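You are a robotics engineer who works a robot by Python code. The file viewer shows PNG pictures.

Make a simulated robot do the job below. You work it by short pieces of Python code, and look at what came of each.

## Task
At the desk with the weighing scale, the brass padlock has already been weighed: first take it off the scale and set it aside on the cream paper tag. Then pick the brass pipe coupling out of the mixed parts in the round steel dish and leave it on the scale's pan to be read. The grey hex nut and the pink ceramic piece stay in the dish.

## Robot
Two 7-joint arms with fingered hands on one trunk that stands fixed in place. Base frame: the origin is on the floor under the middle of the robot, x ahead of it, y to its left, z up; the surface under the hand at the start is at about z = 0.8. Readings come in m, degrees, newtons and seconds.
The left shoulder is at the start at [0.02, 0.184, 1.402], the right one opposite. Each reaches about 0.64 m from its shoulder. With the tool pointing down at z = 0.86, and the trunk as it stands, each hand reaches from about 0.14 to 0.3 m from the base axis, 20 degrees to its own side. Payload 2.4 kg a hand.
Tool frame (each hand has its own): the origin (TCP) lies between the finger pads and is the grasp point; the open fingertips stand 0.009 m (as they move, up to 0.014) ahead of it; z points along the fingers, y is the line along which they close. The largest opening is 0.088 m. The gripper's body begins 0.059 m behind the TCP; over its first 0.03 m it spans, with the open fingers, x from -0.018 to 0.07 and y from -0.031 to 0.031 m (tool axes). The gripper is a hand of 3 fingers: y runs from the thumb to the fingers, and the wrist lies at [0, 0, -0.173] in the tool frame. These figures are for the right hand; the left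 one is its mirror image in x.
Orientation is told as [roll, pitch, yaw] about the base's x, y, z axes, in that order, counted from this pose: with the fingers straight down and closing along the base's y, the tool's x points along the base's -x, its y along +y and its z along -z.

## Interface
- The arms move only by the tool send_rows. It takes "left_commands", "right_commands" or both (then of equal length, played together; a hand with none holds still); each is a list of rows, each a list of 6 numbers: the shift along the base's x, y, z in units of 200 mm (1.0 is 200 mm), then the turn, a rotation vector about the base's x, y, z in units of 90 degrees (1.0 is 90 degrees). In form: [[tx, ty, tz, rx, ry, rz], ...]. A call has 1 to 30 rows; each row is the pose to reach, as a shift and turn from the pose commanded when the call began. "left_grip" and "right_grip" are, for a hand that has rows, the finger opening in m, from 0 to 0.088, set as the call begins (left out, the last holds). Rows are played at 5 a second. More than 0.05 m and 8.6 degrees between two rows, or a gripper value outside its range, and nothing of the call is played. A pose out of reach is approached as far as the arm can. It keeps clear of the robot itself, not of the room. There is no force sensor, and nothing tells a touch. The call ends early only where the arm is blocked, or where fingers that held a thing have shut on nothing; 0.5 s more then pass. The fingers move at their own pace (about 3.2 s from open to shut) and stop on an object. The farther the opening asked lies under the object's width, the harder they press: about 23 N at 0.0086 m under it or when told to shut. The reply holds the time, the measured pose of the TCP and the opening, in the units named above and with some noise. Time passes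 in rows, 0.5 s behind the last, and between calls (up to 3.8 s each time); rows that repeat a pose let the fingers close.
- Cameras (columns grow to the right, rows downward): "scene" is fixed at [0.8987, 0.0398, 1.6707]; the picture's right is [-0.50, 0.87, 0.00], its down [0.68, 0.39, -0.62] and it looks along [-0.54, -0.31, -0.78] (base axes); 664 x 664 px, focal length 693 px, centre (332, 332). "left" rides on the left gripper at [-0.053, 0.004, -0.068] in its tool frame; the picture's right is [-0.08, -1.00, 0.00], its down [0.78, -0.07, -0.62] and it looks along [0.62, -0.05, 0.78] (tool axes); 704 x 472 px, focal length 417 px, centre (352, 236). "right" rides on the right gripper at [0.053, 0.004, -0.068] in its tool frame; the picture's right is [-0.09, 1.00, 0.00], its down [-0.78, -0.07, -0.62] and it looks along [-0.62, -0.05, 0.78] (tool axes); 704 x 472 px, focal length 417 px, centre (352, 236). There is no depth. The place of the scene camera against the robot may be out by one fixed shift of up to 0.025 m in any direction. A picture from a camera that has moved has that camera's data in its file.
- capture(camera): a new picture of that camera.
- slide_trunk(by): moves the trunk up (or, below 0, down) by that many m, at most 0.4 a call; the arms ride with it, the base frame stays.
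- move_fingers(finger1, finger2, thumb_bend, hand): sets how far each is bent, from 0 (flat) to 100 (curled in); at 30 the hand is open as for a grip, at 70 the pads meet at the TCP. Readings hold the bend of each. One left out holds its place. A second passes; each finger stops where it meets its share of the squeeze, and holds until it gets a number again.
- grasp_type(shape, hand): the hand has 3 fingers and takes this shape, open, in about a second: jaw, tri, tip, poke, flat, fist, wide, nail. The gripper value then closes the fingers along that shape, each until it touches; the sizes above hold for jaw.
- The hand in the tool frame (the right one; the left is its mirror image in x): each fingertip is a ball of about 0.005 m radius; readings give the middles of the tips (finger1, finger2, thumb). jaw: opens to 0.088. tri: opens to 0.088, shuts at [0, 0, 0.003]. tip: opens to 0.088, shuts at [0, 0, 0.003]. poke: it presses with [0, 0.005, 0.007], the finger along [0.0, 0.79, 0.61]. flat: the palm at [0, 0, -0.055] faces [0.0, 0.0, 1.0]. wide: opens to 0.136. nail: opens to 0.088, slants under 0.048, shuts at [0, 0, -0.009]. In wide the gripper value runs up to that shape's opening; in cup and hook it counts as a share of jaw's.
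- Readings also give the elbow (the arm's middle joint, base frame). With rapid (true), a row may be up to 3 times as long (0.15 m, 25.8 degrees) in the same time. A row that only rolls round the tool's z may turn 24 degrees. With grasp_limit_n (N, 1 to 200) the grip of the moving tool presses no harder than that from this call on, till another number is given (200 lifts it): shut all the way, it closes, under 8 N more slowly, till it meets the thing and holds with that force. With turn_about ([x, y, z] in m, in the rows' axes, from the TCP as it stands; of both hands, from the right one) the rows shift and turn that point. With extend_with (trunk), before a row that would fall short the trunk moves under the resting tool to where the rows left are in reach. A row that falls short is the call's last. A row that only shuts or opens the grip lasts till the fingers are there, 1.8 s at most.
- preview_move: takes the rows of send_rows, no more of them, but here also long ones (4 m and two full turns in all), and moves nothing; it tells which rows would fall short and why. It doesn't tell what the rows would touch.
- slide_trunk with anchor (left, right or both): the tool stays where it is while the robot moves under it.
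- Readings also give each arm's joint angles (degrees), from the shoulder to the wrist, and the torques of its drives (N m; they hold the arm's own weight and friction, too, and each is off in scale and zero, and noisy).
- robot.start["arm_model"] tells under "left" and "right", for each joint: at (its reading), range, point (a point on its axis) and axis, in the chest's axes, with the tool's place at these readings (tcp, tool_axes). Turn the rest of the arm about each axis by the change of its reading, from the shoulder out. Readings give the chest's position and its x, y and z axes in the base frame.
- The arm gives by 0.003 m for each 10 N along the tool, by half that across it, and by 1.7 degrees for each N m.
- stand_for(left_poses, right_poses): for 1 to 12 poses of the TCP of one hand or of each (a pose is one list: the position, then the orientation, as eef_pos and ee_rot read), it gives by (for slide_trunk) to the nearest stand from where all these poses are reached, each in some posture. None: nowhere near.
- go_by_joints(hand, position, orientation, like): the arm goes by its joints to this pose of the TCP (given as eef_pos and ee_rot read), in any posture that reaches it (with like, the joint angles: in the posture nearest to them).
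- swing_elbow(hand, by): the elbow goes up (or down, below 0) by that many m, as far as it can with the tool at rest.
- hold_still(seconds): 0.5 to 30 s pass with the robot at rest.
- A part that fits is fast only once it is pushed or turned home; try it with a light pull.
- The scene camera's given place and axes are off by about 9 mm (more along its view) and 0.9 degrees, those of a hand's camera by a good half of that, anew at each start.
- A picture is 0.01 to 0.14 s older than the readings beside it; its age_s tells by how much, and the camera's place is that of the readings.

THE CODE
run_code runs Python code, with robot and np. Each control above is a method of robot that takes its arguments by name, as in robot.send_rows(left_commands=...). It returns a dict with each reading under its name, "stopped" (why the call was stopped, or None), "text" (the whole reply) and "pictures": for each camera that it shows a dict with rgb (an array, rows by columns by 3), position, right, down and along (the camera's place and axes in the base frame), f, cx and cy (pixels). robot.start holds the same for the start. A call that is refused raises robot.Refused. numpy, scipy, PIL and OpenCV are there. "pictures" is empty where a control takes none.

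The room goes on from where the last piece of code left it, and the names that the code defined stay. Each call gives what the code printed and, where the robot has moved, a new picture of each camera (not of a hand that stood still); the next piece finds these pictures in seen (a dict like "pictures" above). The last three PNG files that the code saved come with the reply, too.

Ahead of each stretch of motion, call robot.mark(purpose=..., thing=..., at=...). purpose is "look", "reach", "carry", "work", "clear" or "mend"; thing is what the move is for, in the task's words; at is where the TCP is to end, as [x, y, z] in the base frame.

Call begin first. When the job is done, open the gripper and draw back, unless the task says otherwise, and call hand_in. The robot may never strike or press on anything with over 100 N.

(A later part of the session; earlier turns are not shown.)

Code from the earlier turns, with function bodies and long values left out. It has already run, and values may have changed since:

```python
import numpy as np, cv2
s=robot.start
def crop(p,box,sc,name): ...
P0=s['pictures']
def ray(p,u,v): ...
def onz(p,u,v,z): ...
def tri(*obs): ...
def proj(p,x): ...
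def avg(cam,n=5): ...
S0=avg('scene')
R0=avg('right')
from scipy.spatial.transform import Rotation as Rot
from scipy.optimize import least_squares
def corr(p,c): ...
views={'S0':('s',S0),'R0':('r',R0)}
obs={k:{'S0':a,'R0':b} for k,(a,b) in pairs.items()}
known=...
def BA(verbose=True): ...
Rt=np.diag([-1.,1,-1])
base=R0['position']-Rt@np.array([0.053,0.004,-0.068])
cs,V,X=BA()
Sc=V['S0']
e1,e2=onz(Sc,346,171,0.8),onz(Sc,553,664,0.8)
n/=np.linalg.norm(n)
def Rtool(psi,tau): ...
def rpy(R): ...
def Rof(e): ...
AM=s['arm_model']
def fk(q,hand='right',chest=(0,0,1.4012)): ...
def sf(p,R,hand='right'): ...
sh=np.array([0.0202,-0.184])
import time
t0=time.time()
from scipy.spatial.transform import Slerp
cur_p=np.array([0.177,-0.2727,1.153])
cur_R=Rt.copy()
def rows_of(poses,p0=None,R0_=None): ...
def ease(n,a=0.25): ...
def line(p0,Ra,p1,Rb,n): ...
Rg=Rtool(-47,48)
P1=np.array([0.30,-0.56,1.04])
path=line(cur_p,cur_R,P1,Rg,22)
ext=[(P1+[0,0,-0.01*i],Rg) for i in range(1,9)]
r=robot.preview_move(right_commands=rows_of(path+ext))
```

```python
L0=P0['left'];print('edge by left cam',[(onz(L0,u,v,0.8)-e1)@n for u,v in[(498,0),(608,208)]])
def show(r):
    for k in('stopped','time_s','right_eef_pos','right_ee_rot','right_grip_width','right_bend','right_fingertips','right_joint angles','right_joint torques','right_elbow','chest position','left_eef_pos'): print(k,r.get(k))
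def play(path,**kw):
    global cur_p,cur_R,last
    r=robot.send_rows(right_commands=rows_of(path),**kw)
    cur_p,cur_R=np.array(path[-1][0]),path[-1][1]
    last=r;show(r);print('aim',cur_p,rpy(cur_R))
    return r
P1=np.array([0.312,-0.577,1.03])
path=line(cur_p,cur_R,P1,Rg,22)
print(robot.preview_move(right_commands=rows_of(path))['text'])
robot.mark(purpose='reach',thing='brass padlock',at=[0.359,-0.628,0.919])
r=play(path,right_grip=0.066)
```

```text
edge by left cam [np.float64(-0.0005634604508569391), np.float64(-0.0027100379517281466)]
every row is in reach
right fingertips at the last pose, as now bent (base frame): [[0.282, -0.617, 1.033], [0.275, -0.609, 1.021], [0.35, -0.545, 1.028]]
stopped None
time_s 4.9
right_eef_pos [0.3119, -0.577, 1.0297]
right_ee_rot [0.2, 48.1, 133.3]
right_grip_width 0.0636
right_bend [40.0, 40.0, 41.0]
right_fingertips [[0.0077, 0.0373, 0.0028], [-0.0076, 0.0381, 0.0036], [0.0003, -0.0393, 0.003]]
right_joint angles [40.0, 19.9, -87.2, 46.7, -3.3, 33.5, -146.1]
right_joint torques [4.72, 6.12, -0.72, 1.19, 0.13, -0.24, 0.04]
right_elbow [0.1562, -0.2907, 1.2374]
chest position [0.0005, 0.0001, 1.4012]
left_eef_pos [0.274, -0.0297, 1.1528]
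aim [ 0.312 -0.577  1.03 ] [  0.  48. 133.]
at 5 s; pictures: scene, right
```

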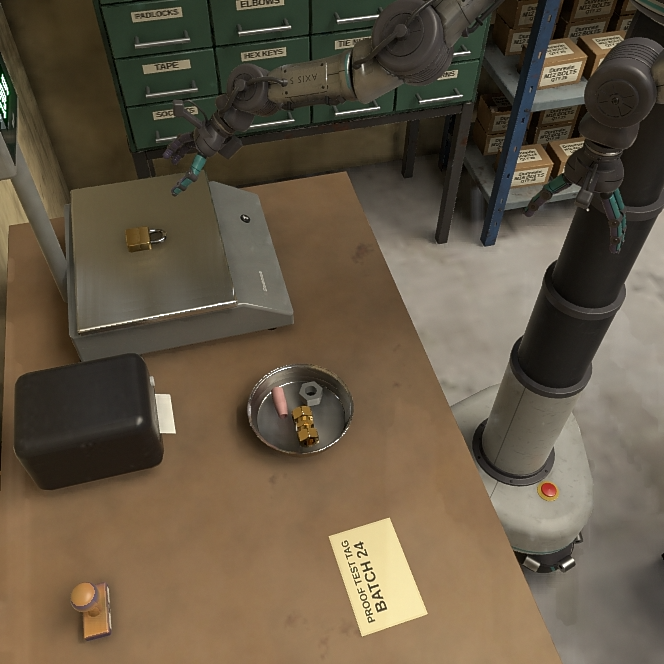

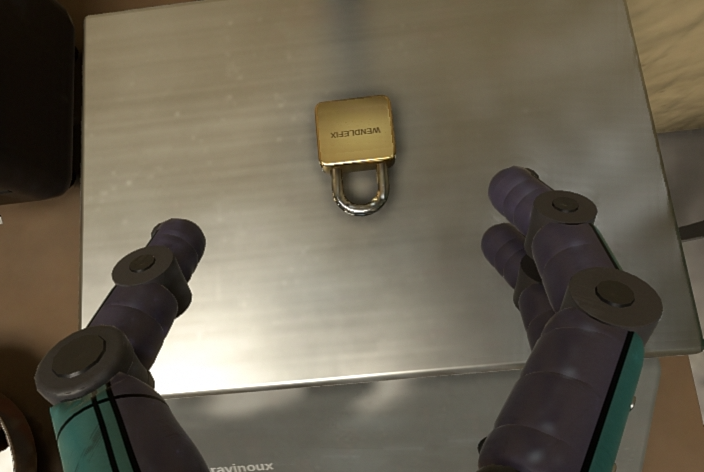

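```python
R1=avg('right');S1=avg('scene')
crop(R1,(300,85,420,225),7,'a.png')
crop(S1,(140,90,260,210),7,'b.png')
lo,hi=np.array(AM['right']['range']).T
def ik(p,R,q0,cz):
    def f(q):
        a,B,_=fk(q,chest=(0.0005,0,cz))
        return np.r_[(a-p)*1000,Rot.from_matrix(B@R.T).as_rotvec()*200,(q-q0)*0.01]
    o=least_squares(f,np.clip(q0,lo+1,hi-1),bounds=(lo,hi));return o.x,np.abs(o.fun[:6]).max()
q=np.array(last['right_joint angles'])
for cz in(1.35,1.3,1.25,1.2,1.15,1.1,1.05,1.0):
    q,e=ik(cur_p,cur_R,q,cz);print(cz,q.round(),round(e,2),fk(q,chest=(0,0,cz))[2][3])
for p,R in[([0.359,-0.628,0.919],Rg),([0.49,-0.38,0.97],Rtool(-17,48)),([0.586,-0.085,0.817],Rtool(14,48)),([0.475,-0.256,0.90],Rtool(44,20)),([0.475,-0.256,0.82],Rtool(44,20)),([0.44,-0.4,0.96],Rtool(0,20)),([0.33,-0.59,0.92],Rtool(-50,20))]:
    q,e=ik(np.array(p),R,q,1.0);print(p,q.round(),round(e,2),fk(q,chest=(0,0,1.0))[2][3])
```

```text
1.35 [  46.   15.  -89.   65.   -9.   47. -143.] 0.0 [ 0.1798 -0.27    1.1925]
1.3 [  51.   13.  -92.   77.  -15.   57. -141.] 0.0 [ 0.1963 -0.2626  1.1569]
1.25 [  56.   13.  -97.   84.  -20.   66. -140.] 0.0 [ 0.2099 -0.262   1.1251]
1.2 [  61.   14. -102.   89.  -25.   73. -138.] 0.0 [ 0.2208 -0.2661  1.0967]
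1.15 [  67.   16. -108.   90.  -31.   80. -137.] 0.0 [ 0.2288 -0.2734  1.0716]
1.1 [  74.   18. -114.   89.  -36.   85. -135.] 0.0 [ 0.2334 -0.2826  1.0498]
1.05 [  81.   21. -121.   85.  -41.   89. -133.] 0.0 [ 0.2337 -0.2925  1.0315]
1.0 [  90.   24. -128.   78.  -45.   92. -130.] 0.0 [ 0.2288 -0.3021  1.0166]
[0.359, -0.628, 0.919] [  79.   31. -116.   55.  -37.   68. -123.] 0.0 [ 0.21   -0.329   0.9736]
[0.49, -0.38, 0.97] [  80.   -5. -127.   78.  -37.   86. -128.] 0.0 [ 0.2589 -0.1825  0.975 ]
[0.586, -0.085, 0.817] [  69.  -23. -132.   39.  -32.   50. -118.] 0.0 [ 0.2385 -0.1088  0.9344]
[0.475, -0.256, 0.9] [  80.   -4. -134.   55.  -32.  113. -163.] 0.0 [ 0.2591 -0.1871  0.9763]
[0.475, -0.256, 0.82] [  69.   -6. -131.   58.  -29.  104. -166.] 0.0 [ 0.2499 -0.1805  0.9304]
[0.44, -0.4, 0.96] [  90.   13. -133.   51.  -42.  109. -137.] 0.0 [ 0.249  -0.2551  1.0169]
[0.33, -0.59, 0.92] [  92.   43. -133.   28.  -48.   90. -104.] 0.01 [ 0.1818 -0.3605  1.0236]
at 5 s; pictures: a.png, b.png
```

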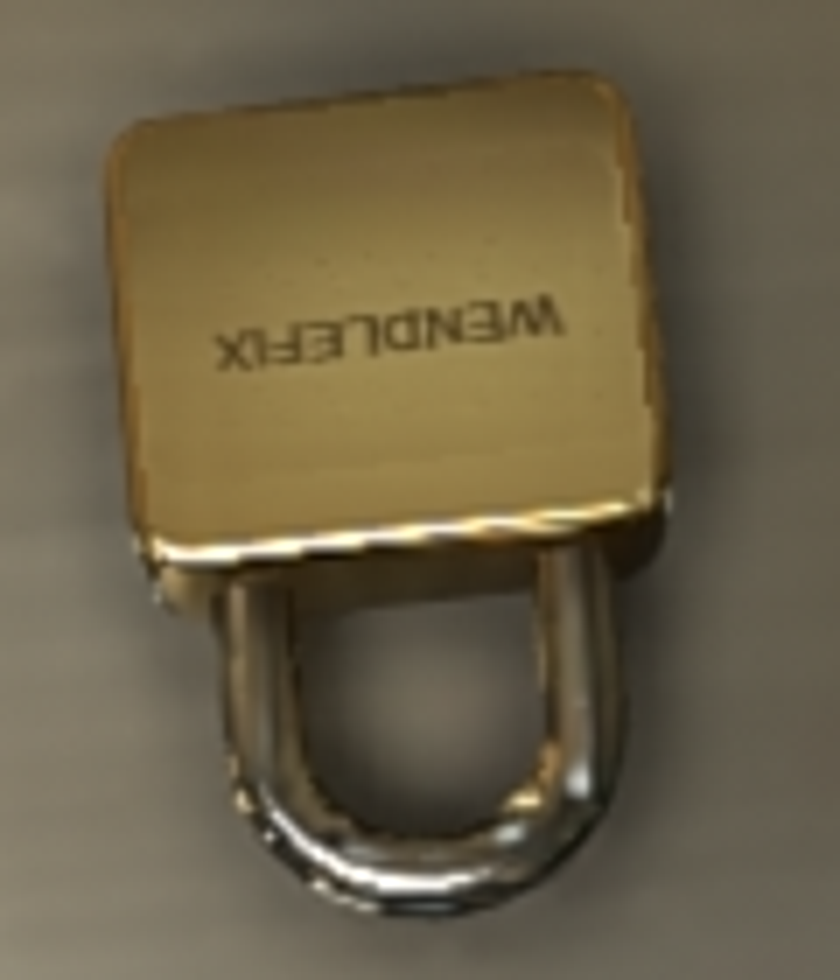

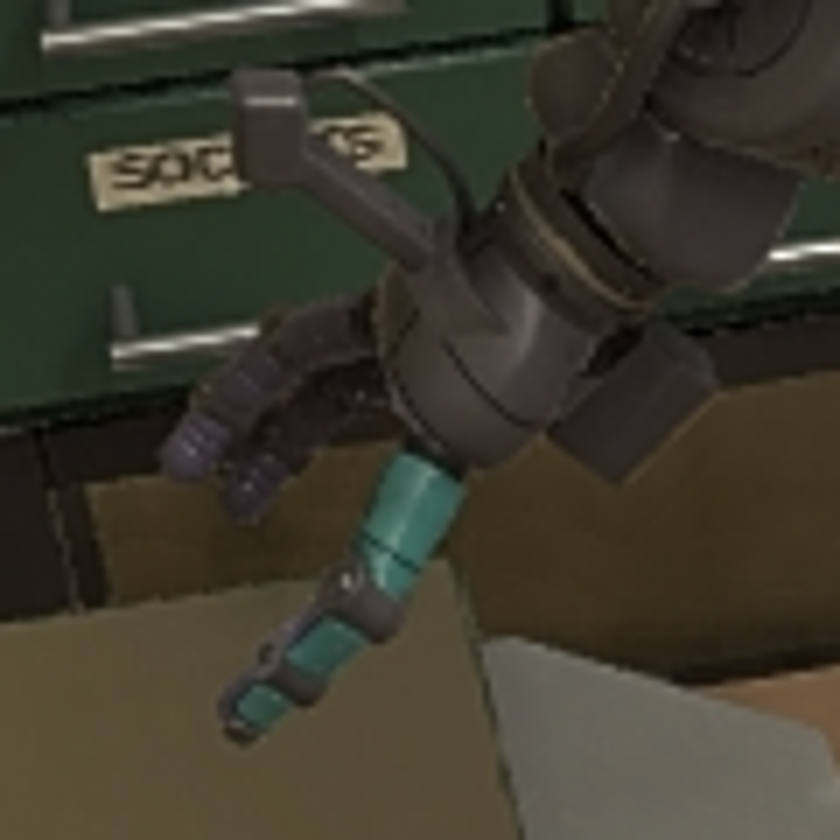

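```python
views['R1']=('r',R1);views['S1']=('s',S1)
def toolpose(p):
    # tool pose from the nominal hand-camera data
    B=np.array([p['right'],p['down'],p['along']]).T;B0=np.array([R0['right'],R0['down'],R0['along']]).T
    R=Rot.from_matrix(B@B0.T@Rt).as_matrix();return p['position']-R@np.array([0.053,0.004,-0.068]),R
t1,Q1=toolpose(R1);print(t1,rpy(Q1))
for t,uv,uv2 in zip([[0.008,0.0377,0.003],[-0.008,0.0377,0.003],[0,-0.039,0.003]],[(187,455),(245,495),(243,712)],[(515.5,193.5),(505,246.5),(180,243.5)]):
    known.append(('S1',t1+Q1@np.array(t),(140+uv[0]/7,90+uv[1]/7),0.8))
    known.append(('R1',t1+Q1@np.array(t),uv2,4))
obs.pop('lockcorner');obs.pop('lockcorner2')
obs['locktop']={'S0':(100+339/9,200+324/9),'R1':(300+388/7,85+318/7)}
obs['lockc']={'S0':(100+250/9,200+411/9),'R1':(300+122/7,85+135/7),'R0':(68/3,832/3)}
obs['lockc2']={'S0':(100+440/9,200+383/9),'R1':(300+153/7,85+545/7),'R0':(95/3,784/3)}
obs['panA']={'S0':(235/3,150+547/3),'R1':(84,14)}
obs['panB']={'S0':(612/3,150+60/3),'R1':(702,348)}
cs,V,X=BA()
zt=X['locktop'][2]
for nme,(u,v) in {'L':(118,340),'R':(657,295),'T':(365,92),'B':(410,543),'t1':(215,353),'t2':(565,315)}.items(): print(nme,onz(V['R1'],300+u/7,85+v/7,zt-0.001))
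# lock height from the scene: bottom edge of near side
Sc=V['S0']
a=onz(Sc,100+350/9,200+397/9,zt)
for h in(0.013,0.015,0.017,0.019): print(h,(proj(Sc,a-[0,0,h])-[100,200])*9)
# the box under the hand
def intool(p,t,Q):
    q=dict(p);q['position']=Q.T@(p['position']-t)
    for k in('right','down','along'):q[k]=Q.T@p[k]
    return q
o,d=ray(intool(V['S1'],t1,Q1),140+615/7,90+485/7)
for y in(-0.008,-0.012):print('box',o+d*(y-o[1])/d[1])
crop(R1,(60,0,130,50),8,'a.png');crop(R1,(634,320,704,370),8,'b.png');crop(S0,(115,215,175,260),16,'c.png')
```

```text
[ 0.3115 -0.5771  1.0286] [  0.3751  47.9542 133.3592]
{'s': array([-0.0155, -0.0087,  0.004 , -0.0017,  0.004 , -0.0079]), 'r': array([ 0.003 , -0.0015, -0.008 , -0.0002, -0.0045,  0.0004])} 8.748349902230188
T [ 0.1945 -0.552   0.8619] [0.0009 0.0018 0.0023] {'S0': [-0.1, -0.2], 'R0': [0.2, -0.1]}
pancorner [ 0.3851 -0.4325  0.9019] [0.0011 0.0011 0.0016] {'S0': [-0.2, -0.2], 'R0': [0.4, -0.2]}
scalecorner [ 0.3164 -0.3803  0.834 ] [0.0012 0.0012 0.002 ] {'S0': [-0.3, -0.2], 'R0': [0.5, -0.2]}
tagTL [ 0.5889 -0.1548  0.7982] [0.0021 0.0012 0.0023] {'S0': [0.1, 0.0], 'R0': [-0.2, 0.1]}
tagTR [ 0.5251 -0.0979  0.7982] [0.0021 0.0011 0.0023] {'S0': [0.0, 0.0], 'R0': [-0.0, -0.0]}
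tagBL [ 0.6763 -0.0576  0.7982] [0.0025 0.0013 0.0023] {'S0': [-0.2, -0.0], 'R0': [0.4, -0.1]}
nut [ 0.4218 -0.2821  0.8285] [0.0014 0.001  0.002 ] {'S0': [0.0, 0.0], 'R0': [-0.0, 0.0]}
pinkend [ 0.4754 -0.2943  0.8232] [0.0015 0.0013 0.0021] {'S0': [0.4, 0.1], 'R0': [-0.7, 0.2]}
locktop [ 0.3621 -0.6324  0.9181] [0.0007 0.0008 0.0017] {'S0': [0.2, 0.1], 'R1': [0.0, -0.2]}
lockc [ 0.387  -0.6312  0.918 ] [0.0008 0.0009 0.0016] {'S0': [0.2, 0.4], 'R1': [0.2, 0.1], 'R0': [-0.2, 0.7]}
lockc2 [ 0.3646 -0.6081  0.9182] [0.0007 0.0007 0.0015] {'S0': [0.2, -0.0], 'R1': [-0.4, -0.3], 'R0': [-0.3, -0.9]}
panA [ 0.5464 -0.5916  0.9027] [0.0012 0.001  0.0013] {'S0': [-0.7, -0.2], 'R1': [-0.1, 0.5]}
panB [ 0.1627 -0.6557  0.9015] [0.0029 0.002  0.0044] {'S0': [0.1, -0.1], 'R1': [-0.0, -0.1]}
L [ 0.3772 -0.6188  0.9171]
R [ 0.3479 -0.6463  0.9171]
T [ 0.3753 -0.6454  0.9171]
B [ 0.35   -0.6202  0.9171]
t1 [ 0.3708 -0.6225  0.9171]
t2 [ 0.3522 -0.6409  0.9171]
0.013 [365.4551 451.2618]
0.015 [367.8487 459.5128]
0.017 [370.2353 467.74  ]
0.019 [372.6151 475.9436]
box [-0.0398 -0.008  -0.0701]
box [-0.0374 -0.012  -0.072 ]
at 5 s; pictures: a.png, b.png, c.png
```

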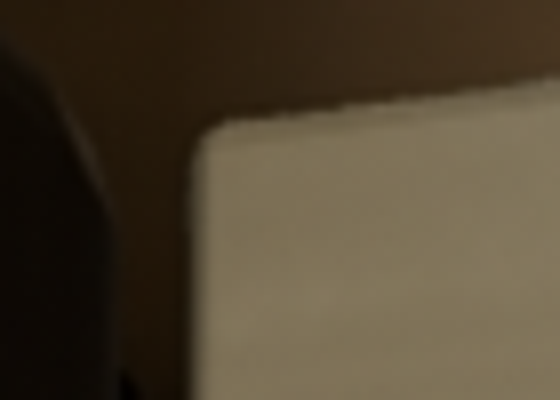

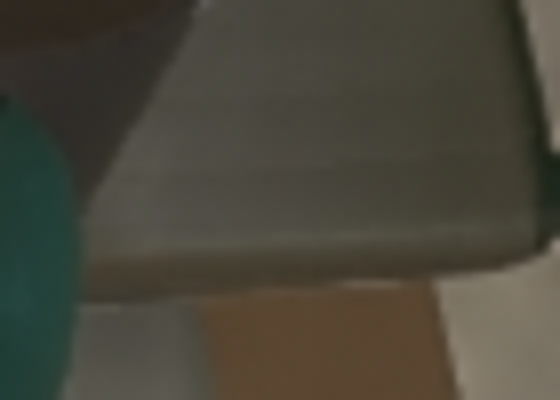

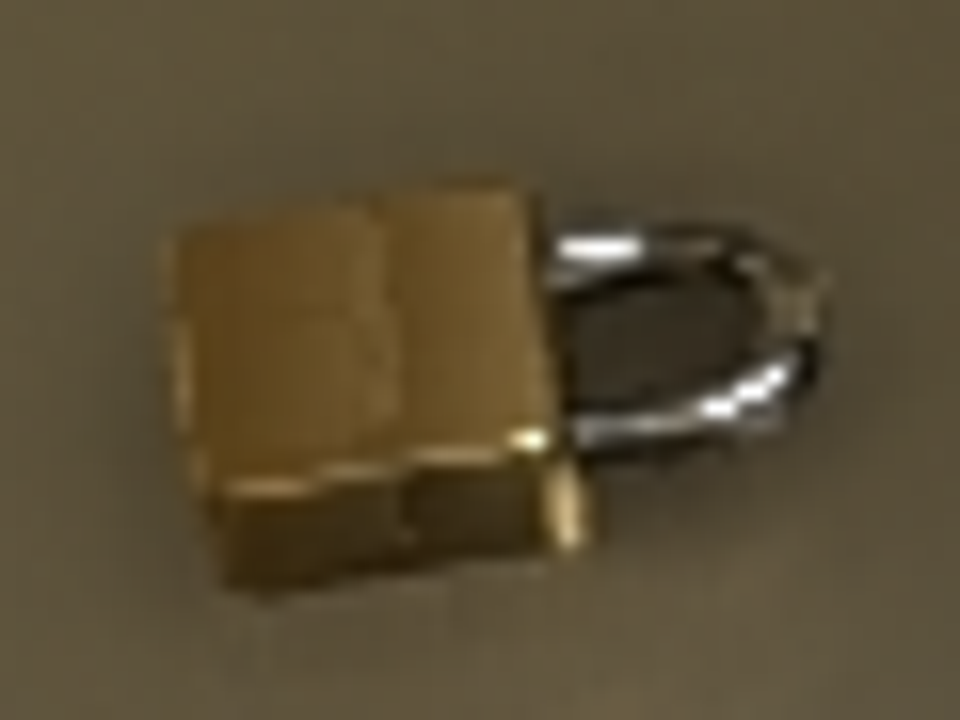

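```python
robot.mark(purpose='reach',thing='brass padlock',at=[0.360,-0.630,0.916])
r=robot.slide_trunk(by=-0.4,anchor='right');last=r;show(r);print(r['text'][:300])
```

```text
stopped None
time_s 11.3
right_eef_pos [0.3124, -0.5773, 1.03]
right_ee_rot [0.0, 48.0, 133.0]
right_grip_width 0.0636
right_bend [40.0, 40.0, 41.0]
right_fingertips [[0.0077, 0.0373, 0.0028], [-0.0076, 0.0381, 0.0036], [0.0003, -0.0393, 0.003]]
right_joint angles [89.8, 23.9, -127.1, 78.8, -45.1, 92.0, -130.0]
right_joint torques [6.26, 0.09, -1.63, 0.57, 0.17, -0.26, -0.03]
right_elbow [0.2294, -0.3, 1.02]
chest position [0.0004, -0.001, 1.0044]
left_eef_pos [0.2734, -0.0298, 0.7541]
time_s: 11.3
left_eef_pos: [0.2734, -0.0298, 0.7541]
left_ee_rot: [0.0, -0.1, 0.0]
left_grip_width: 0.088
left_shape: jaw
left_bend: [30.0, 30.0, 30.0]
left_fingertips: [[-0.008, 0.0487, 0.0034], [0.0082, 0.0495, 0.0032], [0.0005, -0.0502, 0.003]]
left_joint angles: [102.8, -0.6, 58.4, 98.3, 99.9, 5
at 11 s; pictures: scene, left
```

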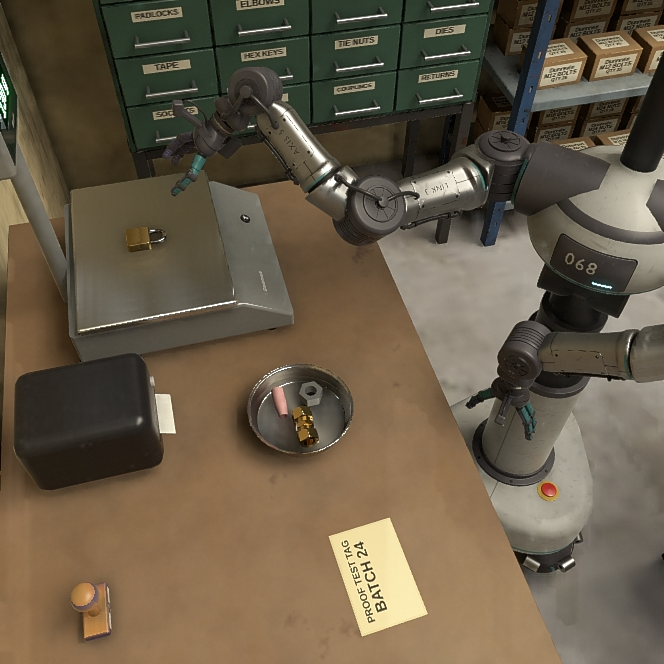

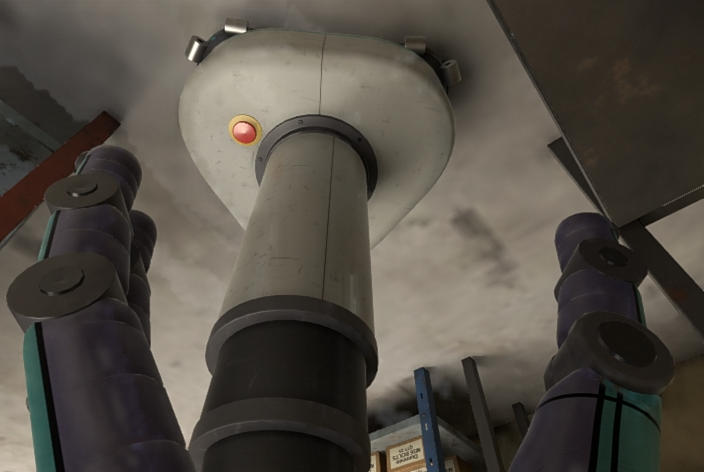

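```python
def Rz(a): return Rot.from_euler('z',a,degrees=True).as_matrix()
def hv(psi): return np.array([np.cos(np.radians(psi)),np.sin(np.radians(psi)),0])
tagc=np.mean([onz(V['S0'],310+u/7,500+v/7,0.7985) for u,v in[(129,255),(557,121),(364,959),(827,796)]],0);print(tagc)
for tau in(46,48,50):
  for d in(0.012,0.02,0.028):
    Rg=Rtool(-45.5,tau);G=np.array([0.3620,-0.6321,0.914])-0.003*Rg[:,2]
    Rp=Rz(60)@Rg;c=tagc-d*hv(35);Pp=np.array([c[0],c[1],0.811])-0.003*Rp[:,2]
    path=[(G,Rg),(G+[-0.01,0.01,0.05],Rg),(np.array([0.52,-0.38,0.96]),Rz(30)@Rg),(Pp+[-0.005,0,0.05],Rp),(Pp,Rp)]
    print(tau,d,round(np.linalg.norm(Pp-0.173*Rp[:,2]-[0.02,-0.184,1.003]),4),robot.preview_move(right_commands=rows_of(path))['text'].split('\n')[0])
```

```text
[ 0.6007 -0.0777  0.7985]
46 0.012 0.4587 every row is in reach
46 0.02 0.4516 every row is in reach
46 0.028 0.4446 every row is in reach
48 0.012 0.4553 every row is in reach
48 0.02 0.4482 every row is in reach
48 0.028 0.4412 every row is in reach
50 0.012 0.4521 every row is in reach
50 0.02 0.4451 every row is in reach
50 0.028 0.4381 every row is in reach
at 11 s; pictures: scene
```

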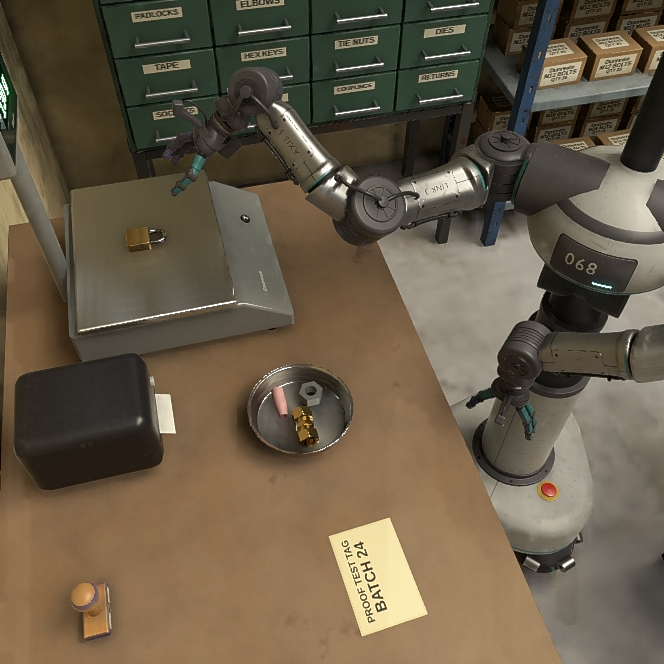

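```python
Rg=Rot.from_rotvec(hv(-45.5)*np.radians(-1.5)).as_matrix()@Rtool(-45.5,46)
G=np.array([0.3620,-0.6321,0.914])-0.003*Rg[:,2]
print(G,[G+Rg@np.array(t) for t in([0.008,0.025,0.003],[-0.008,0.025,0.003],[0,-0.026,0.003])])
robot.mark(purpose='reach',thing='brass padlock',at=G.round(4).tolist())
r=play(line(cur_p,cur_R,G+[0,0,0.02]-0.004*hv(-45.5),Rg,8),right_grip=0.058)
R2=avg('right');S2=avg('scene')
crop(R2,(230,110,490,400),4,'a.png');crop(S2,(90,150,210,270),8,'b.png')
```

```text
[ 0.3605 -0.6305  0.9161] [array([ 0.3482, -0.6535,  0.9204]), array([ 0.3402, -0.6458,  0.9089]), array([ 0.3805, -0.6139,  0.9133])]
stopped None
time_s 13.4
right_eef_pos [0.3581, -0.6268, 0.9357]
right_ee_rot [2.2, 46.0, 136.1]
right_grip_width 0.0567
right_bend [44.0, 44.0, 45.0]
right_fingertips [[0.0078, 0.0338, 0.0046], [-0.0083, 0.0339, 0.0039], [0.0003, -0.0351, 0.0029]]
right_joint angles [82.2, 32.9, -118.1, 52.2, -40.1, 70.7, -123.4]
right_joint torques [7.13, 1.44, -1.3, 1.2, 0.11, -0.18, 0.01]
right_elbow [0.2091, -0.3336, 0.9886]
chest position [0.0004, -0.001, 1.0044]
left_eef_pos [0.2734, -0.0298, 0.7538]
aim [ 0.3577 -0.6277  0.9361] [  2.1588  45.9797 136.0527]
at 13 s; pictures: scene, right, a.png, b.png
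```

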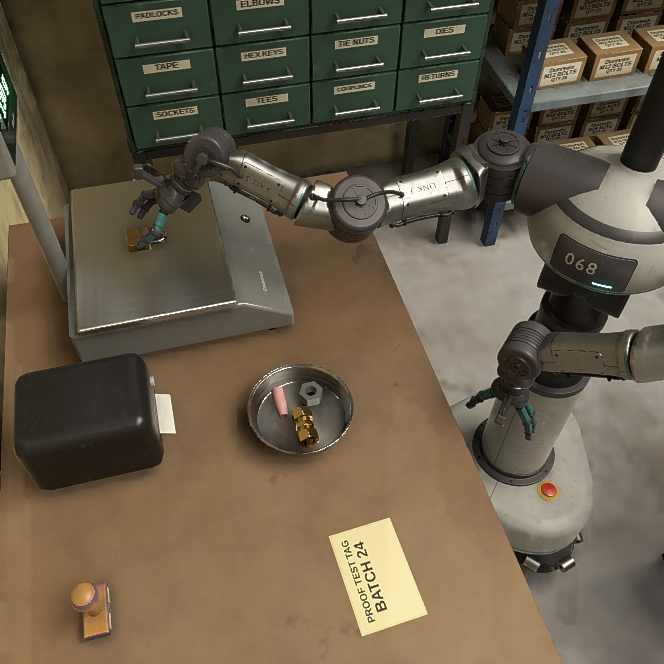

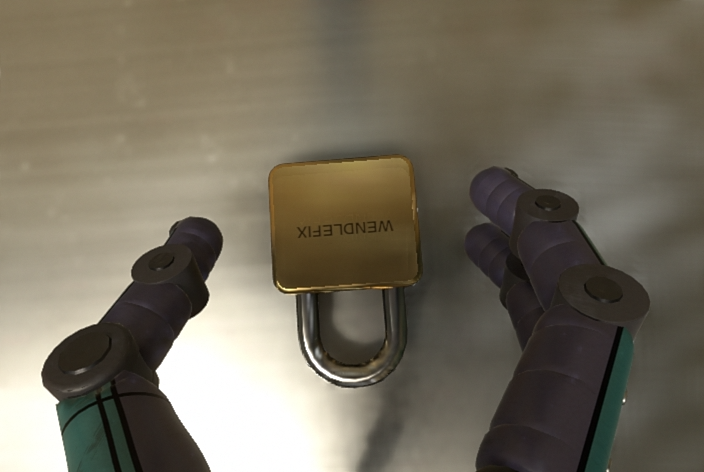

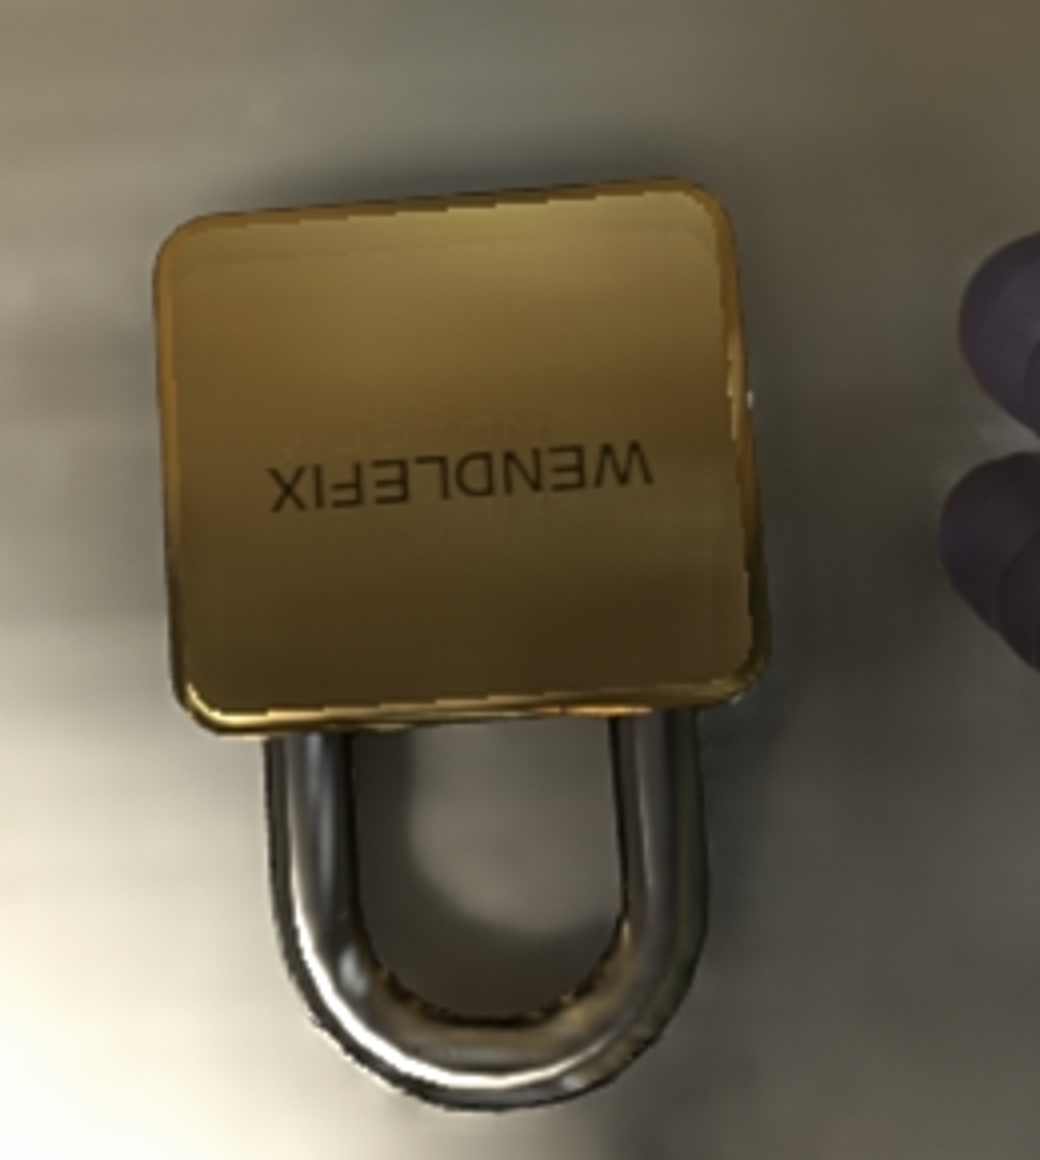

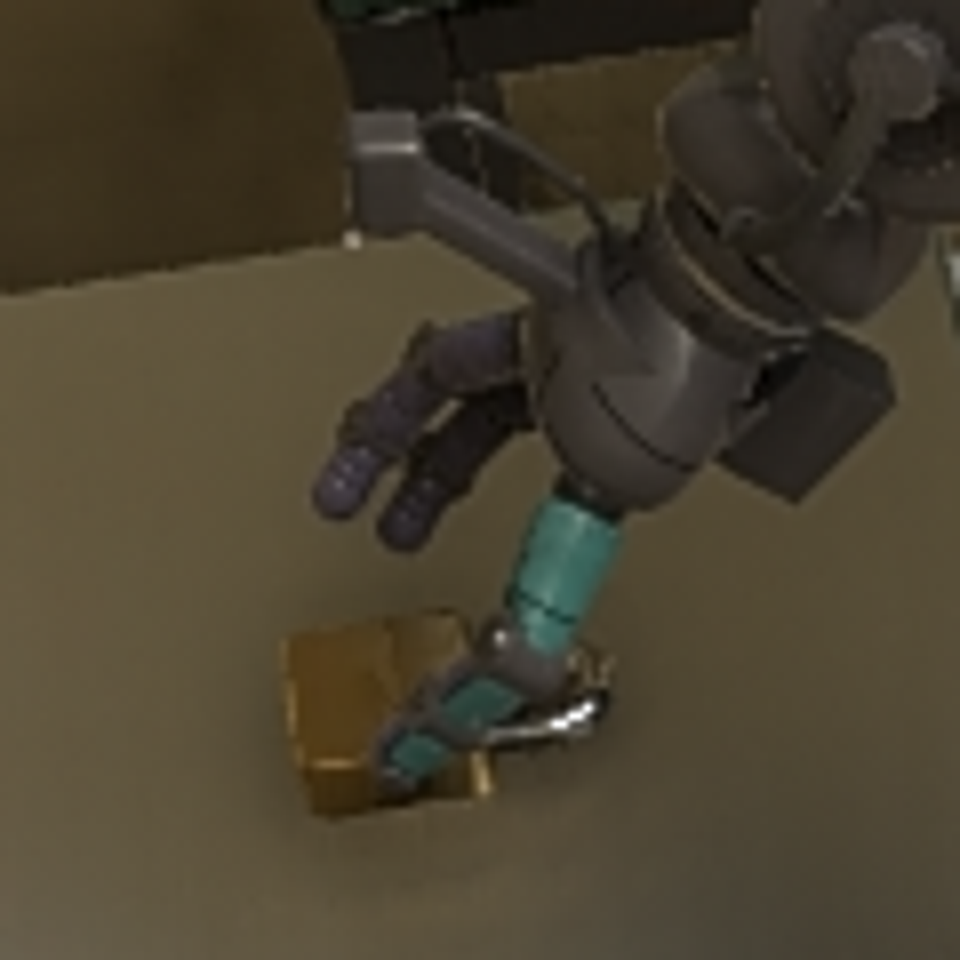

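```python
views['R2']=('r',R2);views['S2']=('s',S2)
t2,Q2=toolpose(R2);print(t2,rpy(Q2))
for t,uv,uv2 in zip([[0.008,0.0338,0.0035],[-0.008,0.0338,0.0035],[0,-0.035,0.003]],[(342,490),(405,525),(403,768)],[(497,193),(489,246),(197,241.5)]):
    known.append(('S2',t2+Q2@np.array(t),(90+uv[0]/8,150+uv[1]/8),0.8))
    known.append(('R2',t2+Q2@np.array(t),uv2,4))
obs['locktop']['R2']=(230+458/4,110+450/4)
obs['txX']={'R1':(300+231/7,85+352/7),'R2':(230+290/4,110+489/4)}
obs['txW']={'R1':(300+541/7,85+316/7),'R2':(230+622/4,110+464/4)}
cs,V,X=BA()
for nme,(u,v) in {'L':(162,480),'R':(754,440),'T':(440,194),'B':(480,722)}.items(): print(nme,onz(V['R2'],230+u/4,110+v/4,X['locktop'][2]-0.0015))
```

```text
[ 0.3572 -0.6276  0.9366] [  2.1834  45.889  136.0826]
{'s': array([-0.0132, -0.0082,  0.0053, -0.0007,  0.0018, -0.008 ]), 'r': array([ 0.003 , -0.0014, -0.0081,  0.0007, -0.0052, -0.0013])} 11.99939876414385
T [ 0.1945 -0.5524  0.8625] [0.0009 0.0016 0.0021] {'S0': [-0.1, -0.2], 'R0': [0.2, -0.1]}
pancorner [ 0.3848 -0.4325  0.9022] [0.001  0.0011 0.0015] {'S0': [-0.2, -0.2], 'R0': [0.4, -0.2]}
scalecorner [ 0.3161 -0.3806  0.8343] [0.0011 0.0011 0.0019] {'S0': [-0.3, -0.2], 'R0': [0.4, -0.2]}
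tagTL [ 0.5879 -0.155   0.798 ] [0.0018 0.0011 0.0019] {'S0': [0.1, 0.0], 'R0': [-0.2, 0.1]}
tagTR [ 0.5242 -0.0983  0.798 ] [0.0018 0.001  0.0019] {'S0': [0.0, 0.0], 'R0': [-0.0, -0.1]}
tagBL [ 0.6751 -0.0578  0.798 ] [0.0022 0.0012 0.002 ] {'S0': [-0.2, -0.0], 'R0': [0.5, -0.1]}
nut [ 0.4213 -0.2823  0.8287] [0.0013 0.001  0.0018] {'S0': [0.0, 0.0], 'R0': [-0.0, 0.0]}
pinkend [ 0.4747 -0.2945  0.8234] [0.0014 0.0013 0.0019] {'S0': [0.4, 0.1], 'R0': [-0.7, 0.3]}
locktop [ 0.3624 -0.6323  0.9186] [0.0004 0.0005 0.0015] {'S0': [0.1, 0.3], 'R1': [-0.3, -0.6], 'R2': [0.2, 0.3]}
lockc [ 0.387  -0.6309  0.9187] [0.0007 0.0008 0.0014] {'S0': [0.2, 0.4], 'R1': [0.2, 0.1], 'R0': [-0.2, 0.7]}
lockc2 [ 0.3645 -0.6079  0.9189] [0.0006 0.0007 0.0013] {'S0': [0.2, -0.0], 'R1': [-0.4, -0.3], 'R0': [-0.3, -0.8]}
panA [ 0.5461 -0.5912  0.9033] [0.0011 0.0009 0.0012] {'S0': [-0.7, -0.2], 'R1': [-0.1, 0.5]}
panB [ 0.1638 -0.6554  0.9029] [0.0026 0.0019 0.004 ] {'S0': [-0.0, 0.0], 'R1': [0.0, 0.0]}
txX [ 0.3693 -0.6228  0.919 ] [0.0007 0.0004 0.0023] {'R1': [0.1, 0.0], 'R2': [-0.1, -0.0]}
txW [ 0.3534 -0.6388  0.9192] [0.0005 0.0006 0.0025] {'R1': [-0.6, 0.1], 'R2': [0.3, -0.0]}
L [ 0.3769 -0.6175  0.9171]
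R [ 0.3479 -0.6462  0.9171]
T [ 0.3757 -0.6453  0.9171]
B [ 0.3494 -0.6195  0.9171]
at 13 s; pictures: none, as the robot has not moved
```

```python
G=np.array([0.3605,-0.6305,0.9160])
r=play(line(cur_p,cur_R,G,Rg,4))
r=play([(G,Rg)],right_grip=0.032,grasp_limit_n=14)
R3=avg('right',3);S3=avg('scene',3)
crop(R3,(190,110,530,400),3,'a.png');crop(S3,(90,160,210,280),8,'b.png')
```

```text
stopped None
time_s 14.5
right_eef_pos [0.3613, -0.6301, 0.9184]
right_ee_rot [2.4, 46.1, 136.2]
right_grip_width 0.0563
right_bend [44.0, 44.0, 45.0]
right_fingertips [[0.0078, 0.0338, 0.0046], [-0.0083, 0.0343, 0.0039], [0.0003, -0.0351, 0.0029]]
right_joint angles [79.8, 33.4, -116.1, 50.3, -39.1, 67.6, -123.3]
right_joint torques [3.94, 2.44, 0.26, 0.06, -0.06, 0.39, 0.25]
right_elbow [0.2062, -0.336, 0.9822]
chest position [0.0006, -0.0004, 1.0031]
left_eef_pos [0.2732, -0.0294, 0.7539]
aim [ 0.3605 -0.6305  0.916 ] [  2.1588  45.9797 136.0527]
stopped None
time_s 16.0
right_eef_pos [0.3593, -0.6317, 0.9184]
right_ee_rot [2.9, 46.1, 136.2]
right_grip_width 0.0353
right_bend [53.0, 52.0, 55.0]
right_fingertips [[0.0083, 0.0242, 0.0024], [-0.0086, 0.0253, 0.0032], [0.0002, -0.0208, 0.0019]]
right_joint angles [79.7, 33.4, -116.2, 50.4, -39.2, 67.5, -123.3]
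right_joint torques [4.34, -0.61, 0.18, -0.38, 0.14, 0.78, 0.22]
right_elbow [0.2062, -0.336, 0.9822]
chest position [0.0004, -0.0007, 1.003]
left_eef_pos [0.273, -0.0295, 0.7539]
aim [ 0.3605 -0.6305  0.916 ] [  2.1588  45.9797 136.0527]
at 16 s; pictures: scene, right, a.png, b.png
```

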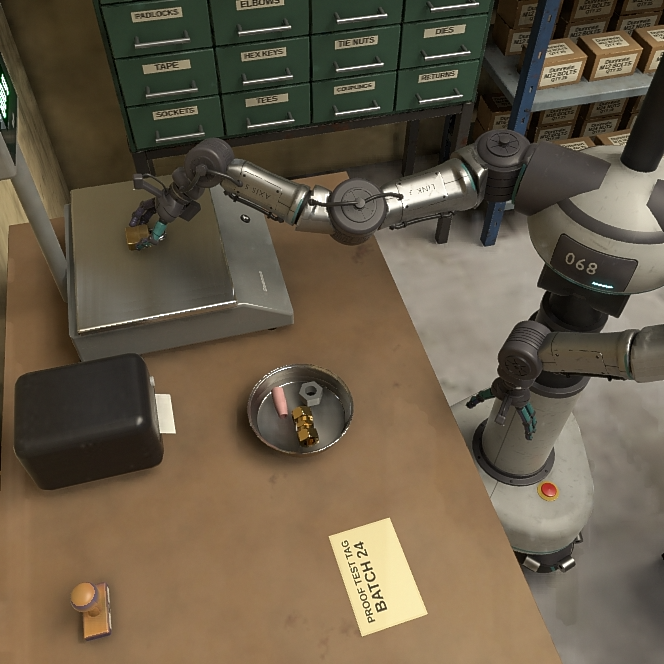

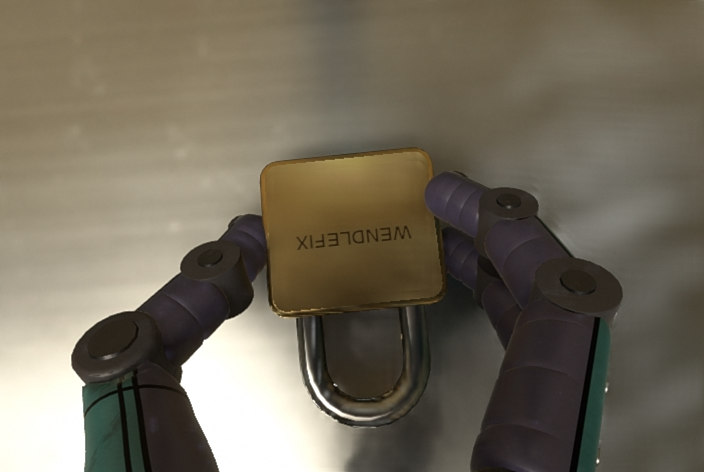

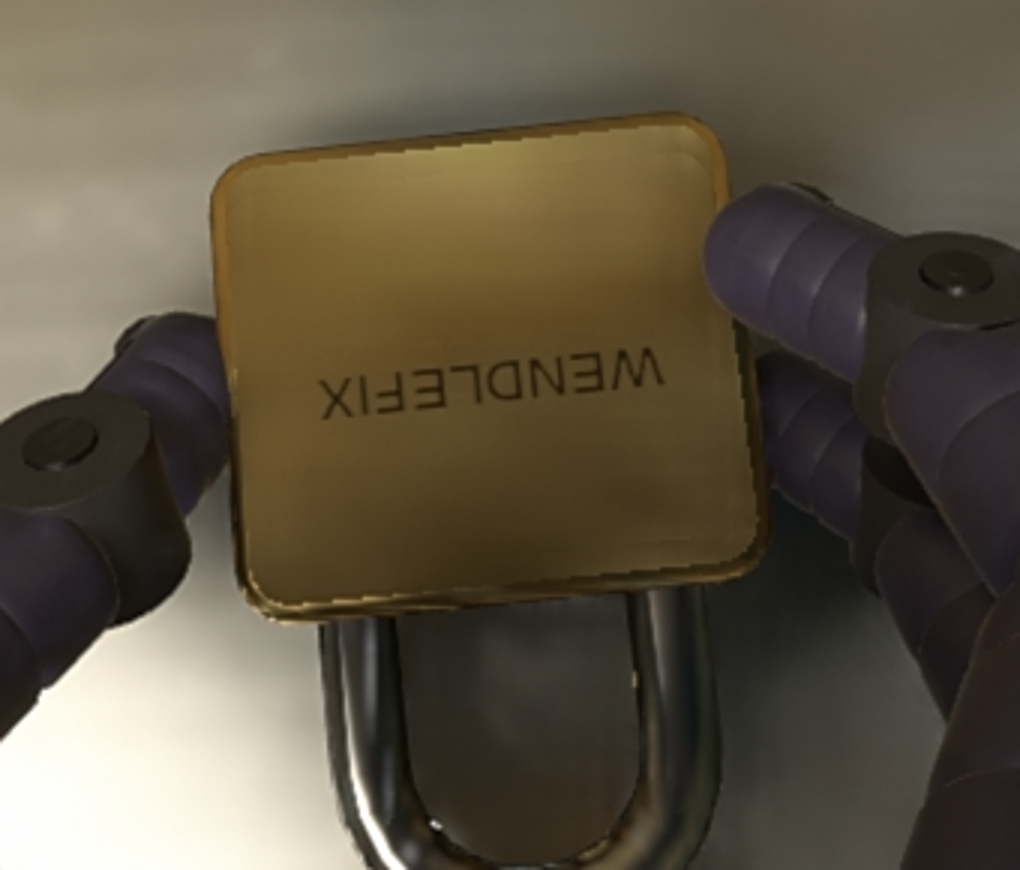

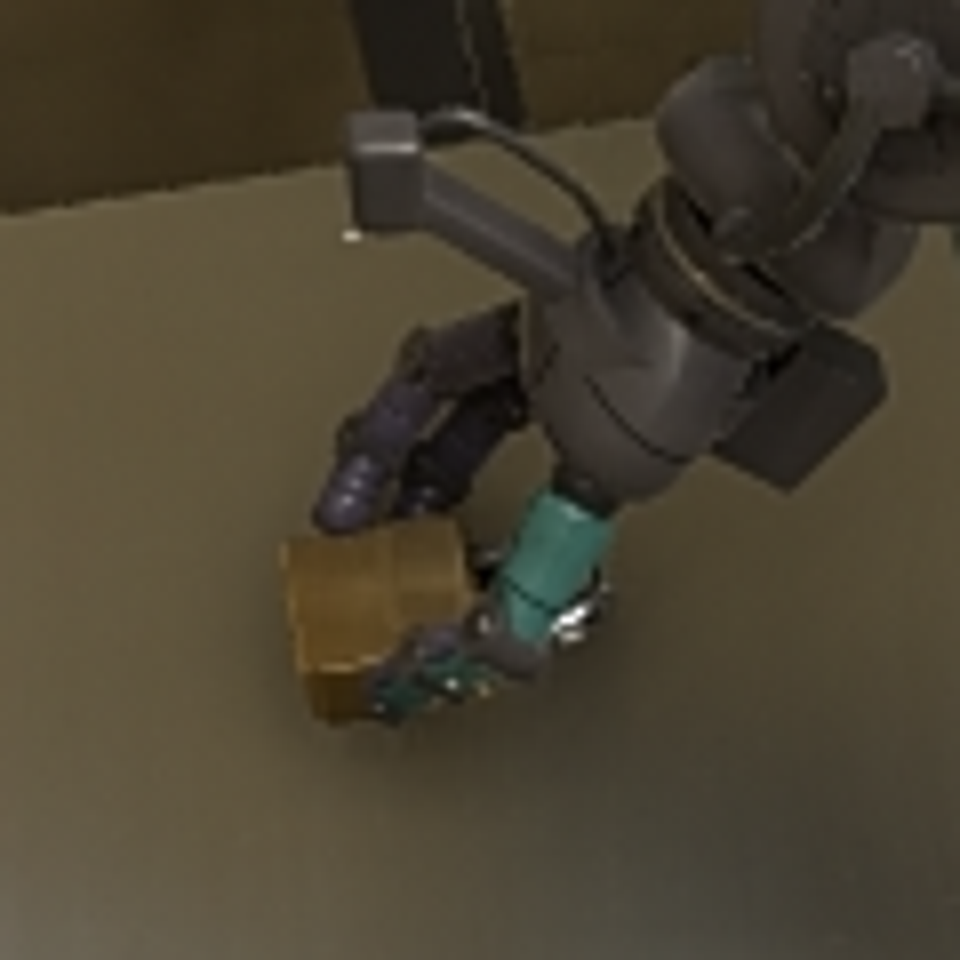

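```python
c=tagc-0.016*hv(35)
robot.mark(purpose='carry',thing='brass padlock',at=[round(c[0]-0.002,3),round(c[1],3),0.816])
r=play(line(cur_p,cur_R,G+[0,0.004,0.035],Rg,5))
R4=avg('right',3);S4=avg('scene',3)
crop(R4,(190,110,530,450),3,'a.png');crop(S4,(80,150,200,270),8,'b.png')
```

```text
stopped None
time_s 17.5
right_eef_pos [0.3607, -0.626, 0.9512]
right_ee_rot [2.1, 45.9, 136.0]
right_grip_width 0.034
right_bend [55.0, 52.0, 55.0]
right_fingertips [[0.0088, 0.0215, 0.0036], [-0.0079, 0.0246, 0.0037], [0.0006, -0.0222, 0.003]]
right_joint angles [85.2, 33.7, -120.0, 49.6, -42.0, 71.1, -121.8]
right_joint torques [7.45, 1.52, -1.33, 1.13, 0.15, -0.41, -0.02]
right_elbow [0.2073, -0.3355, 1.0]
chest position [-0.0005, -0.0003, 1.0032]
left_eef_pos [0.2734, -0.0299, 0.7537]
aim [ 0.3605 -0.6265  0.951 ] [  2.1588  45.9797 136.0527]
at 18 s; pictures: scene, right, a.png, b.png
```

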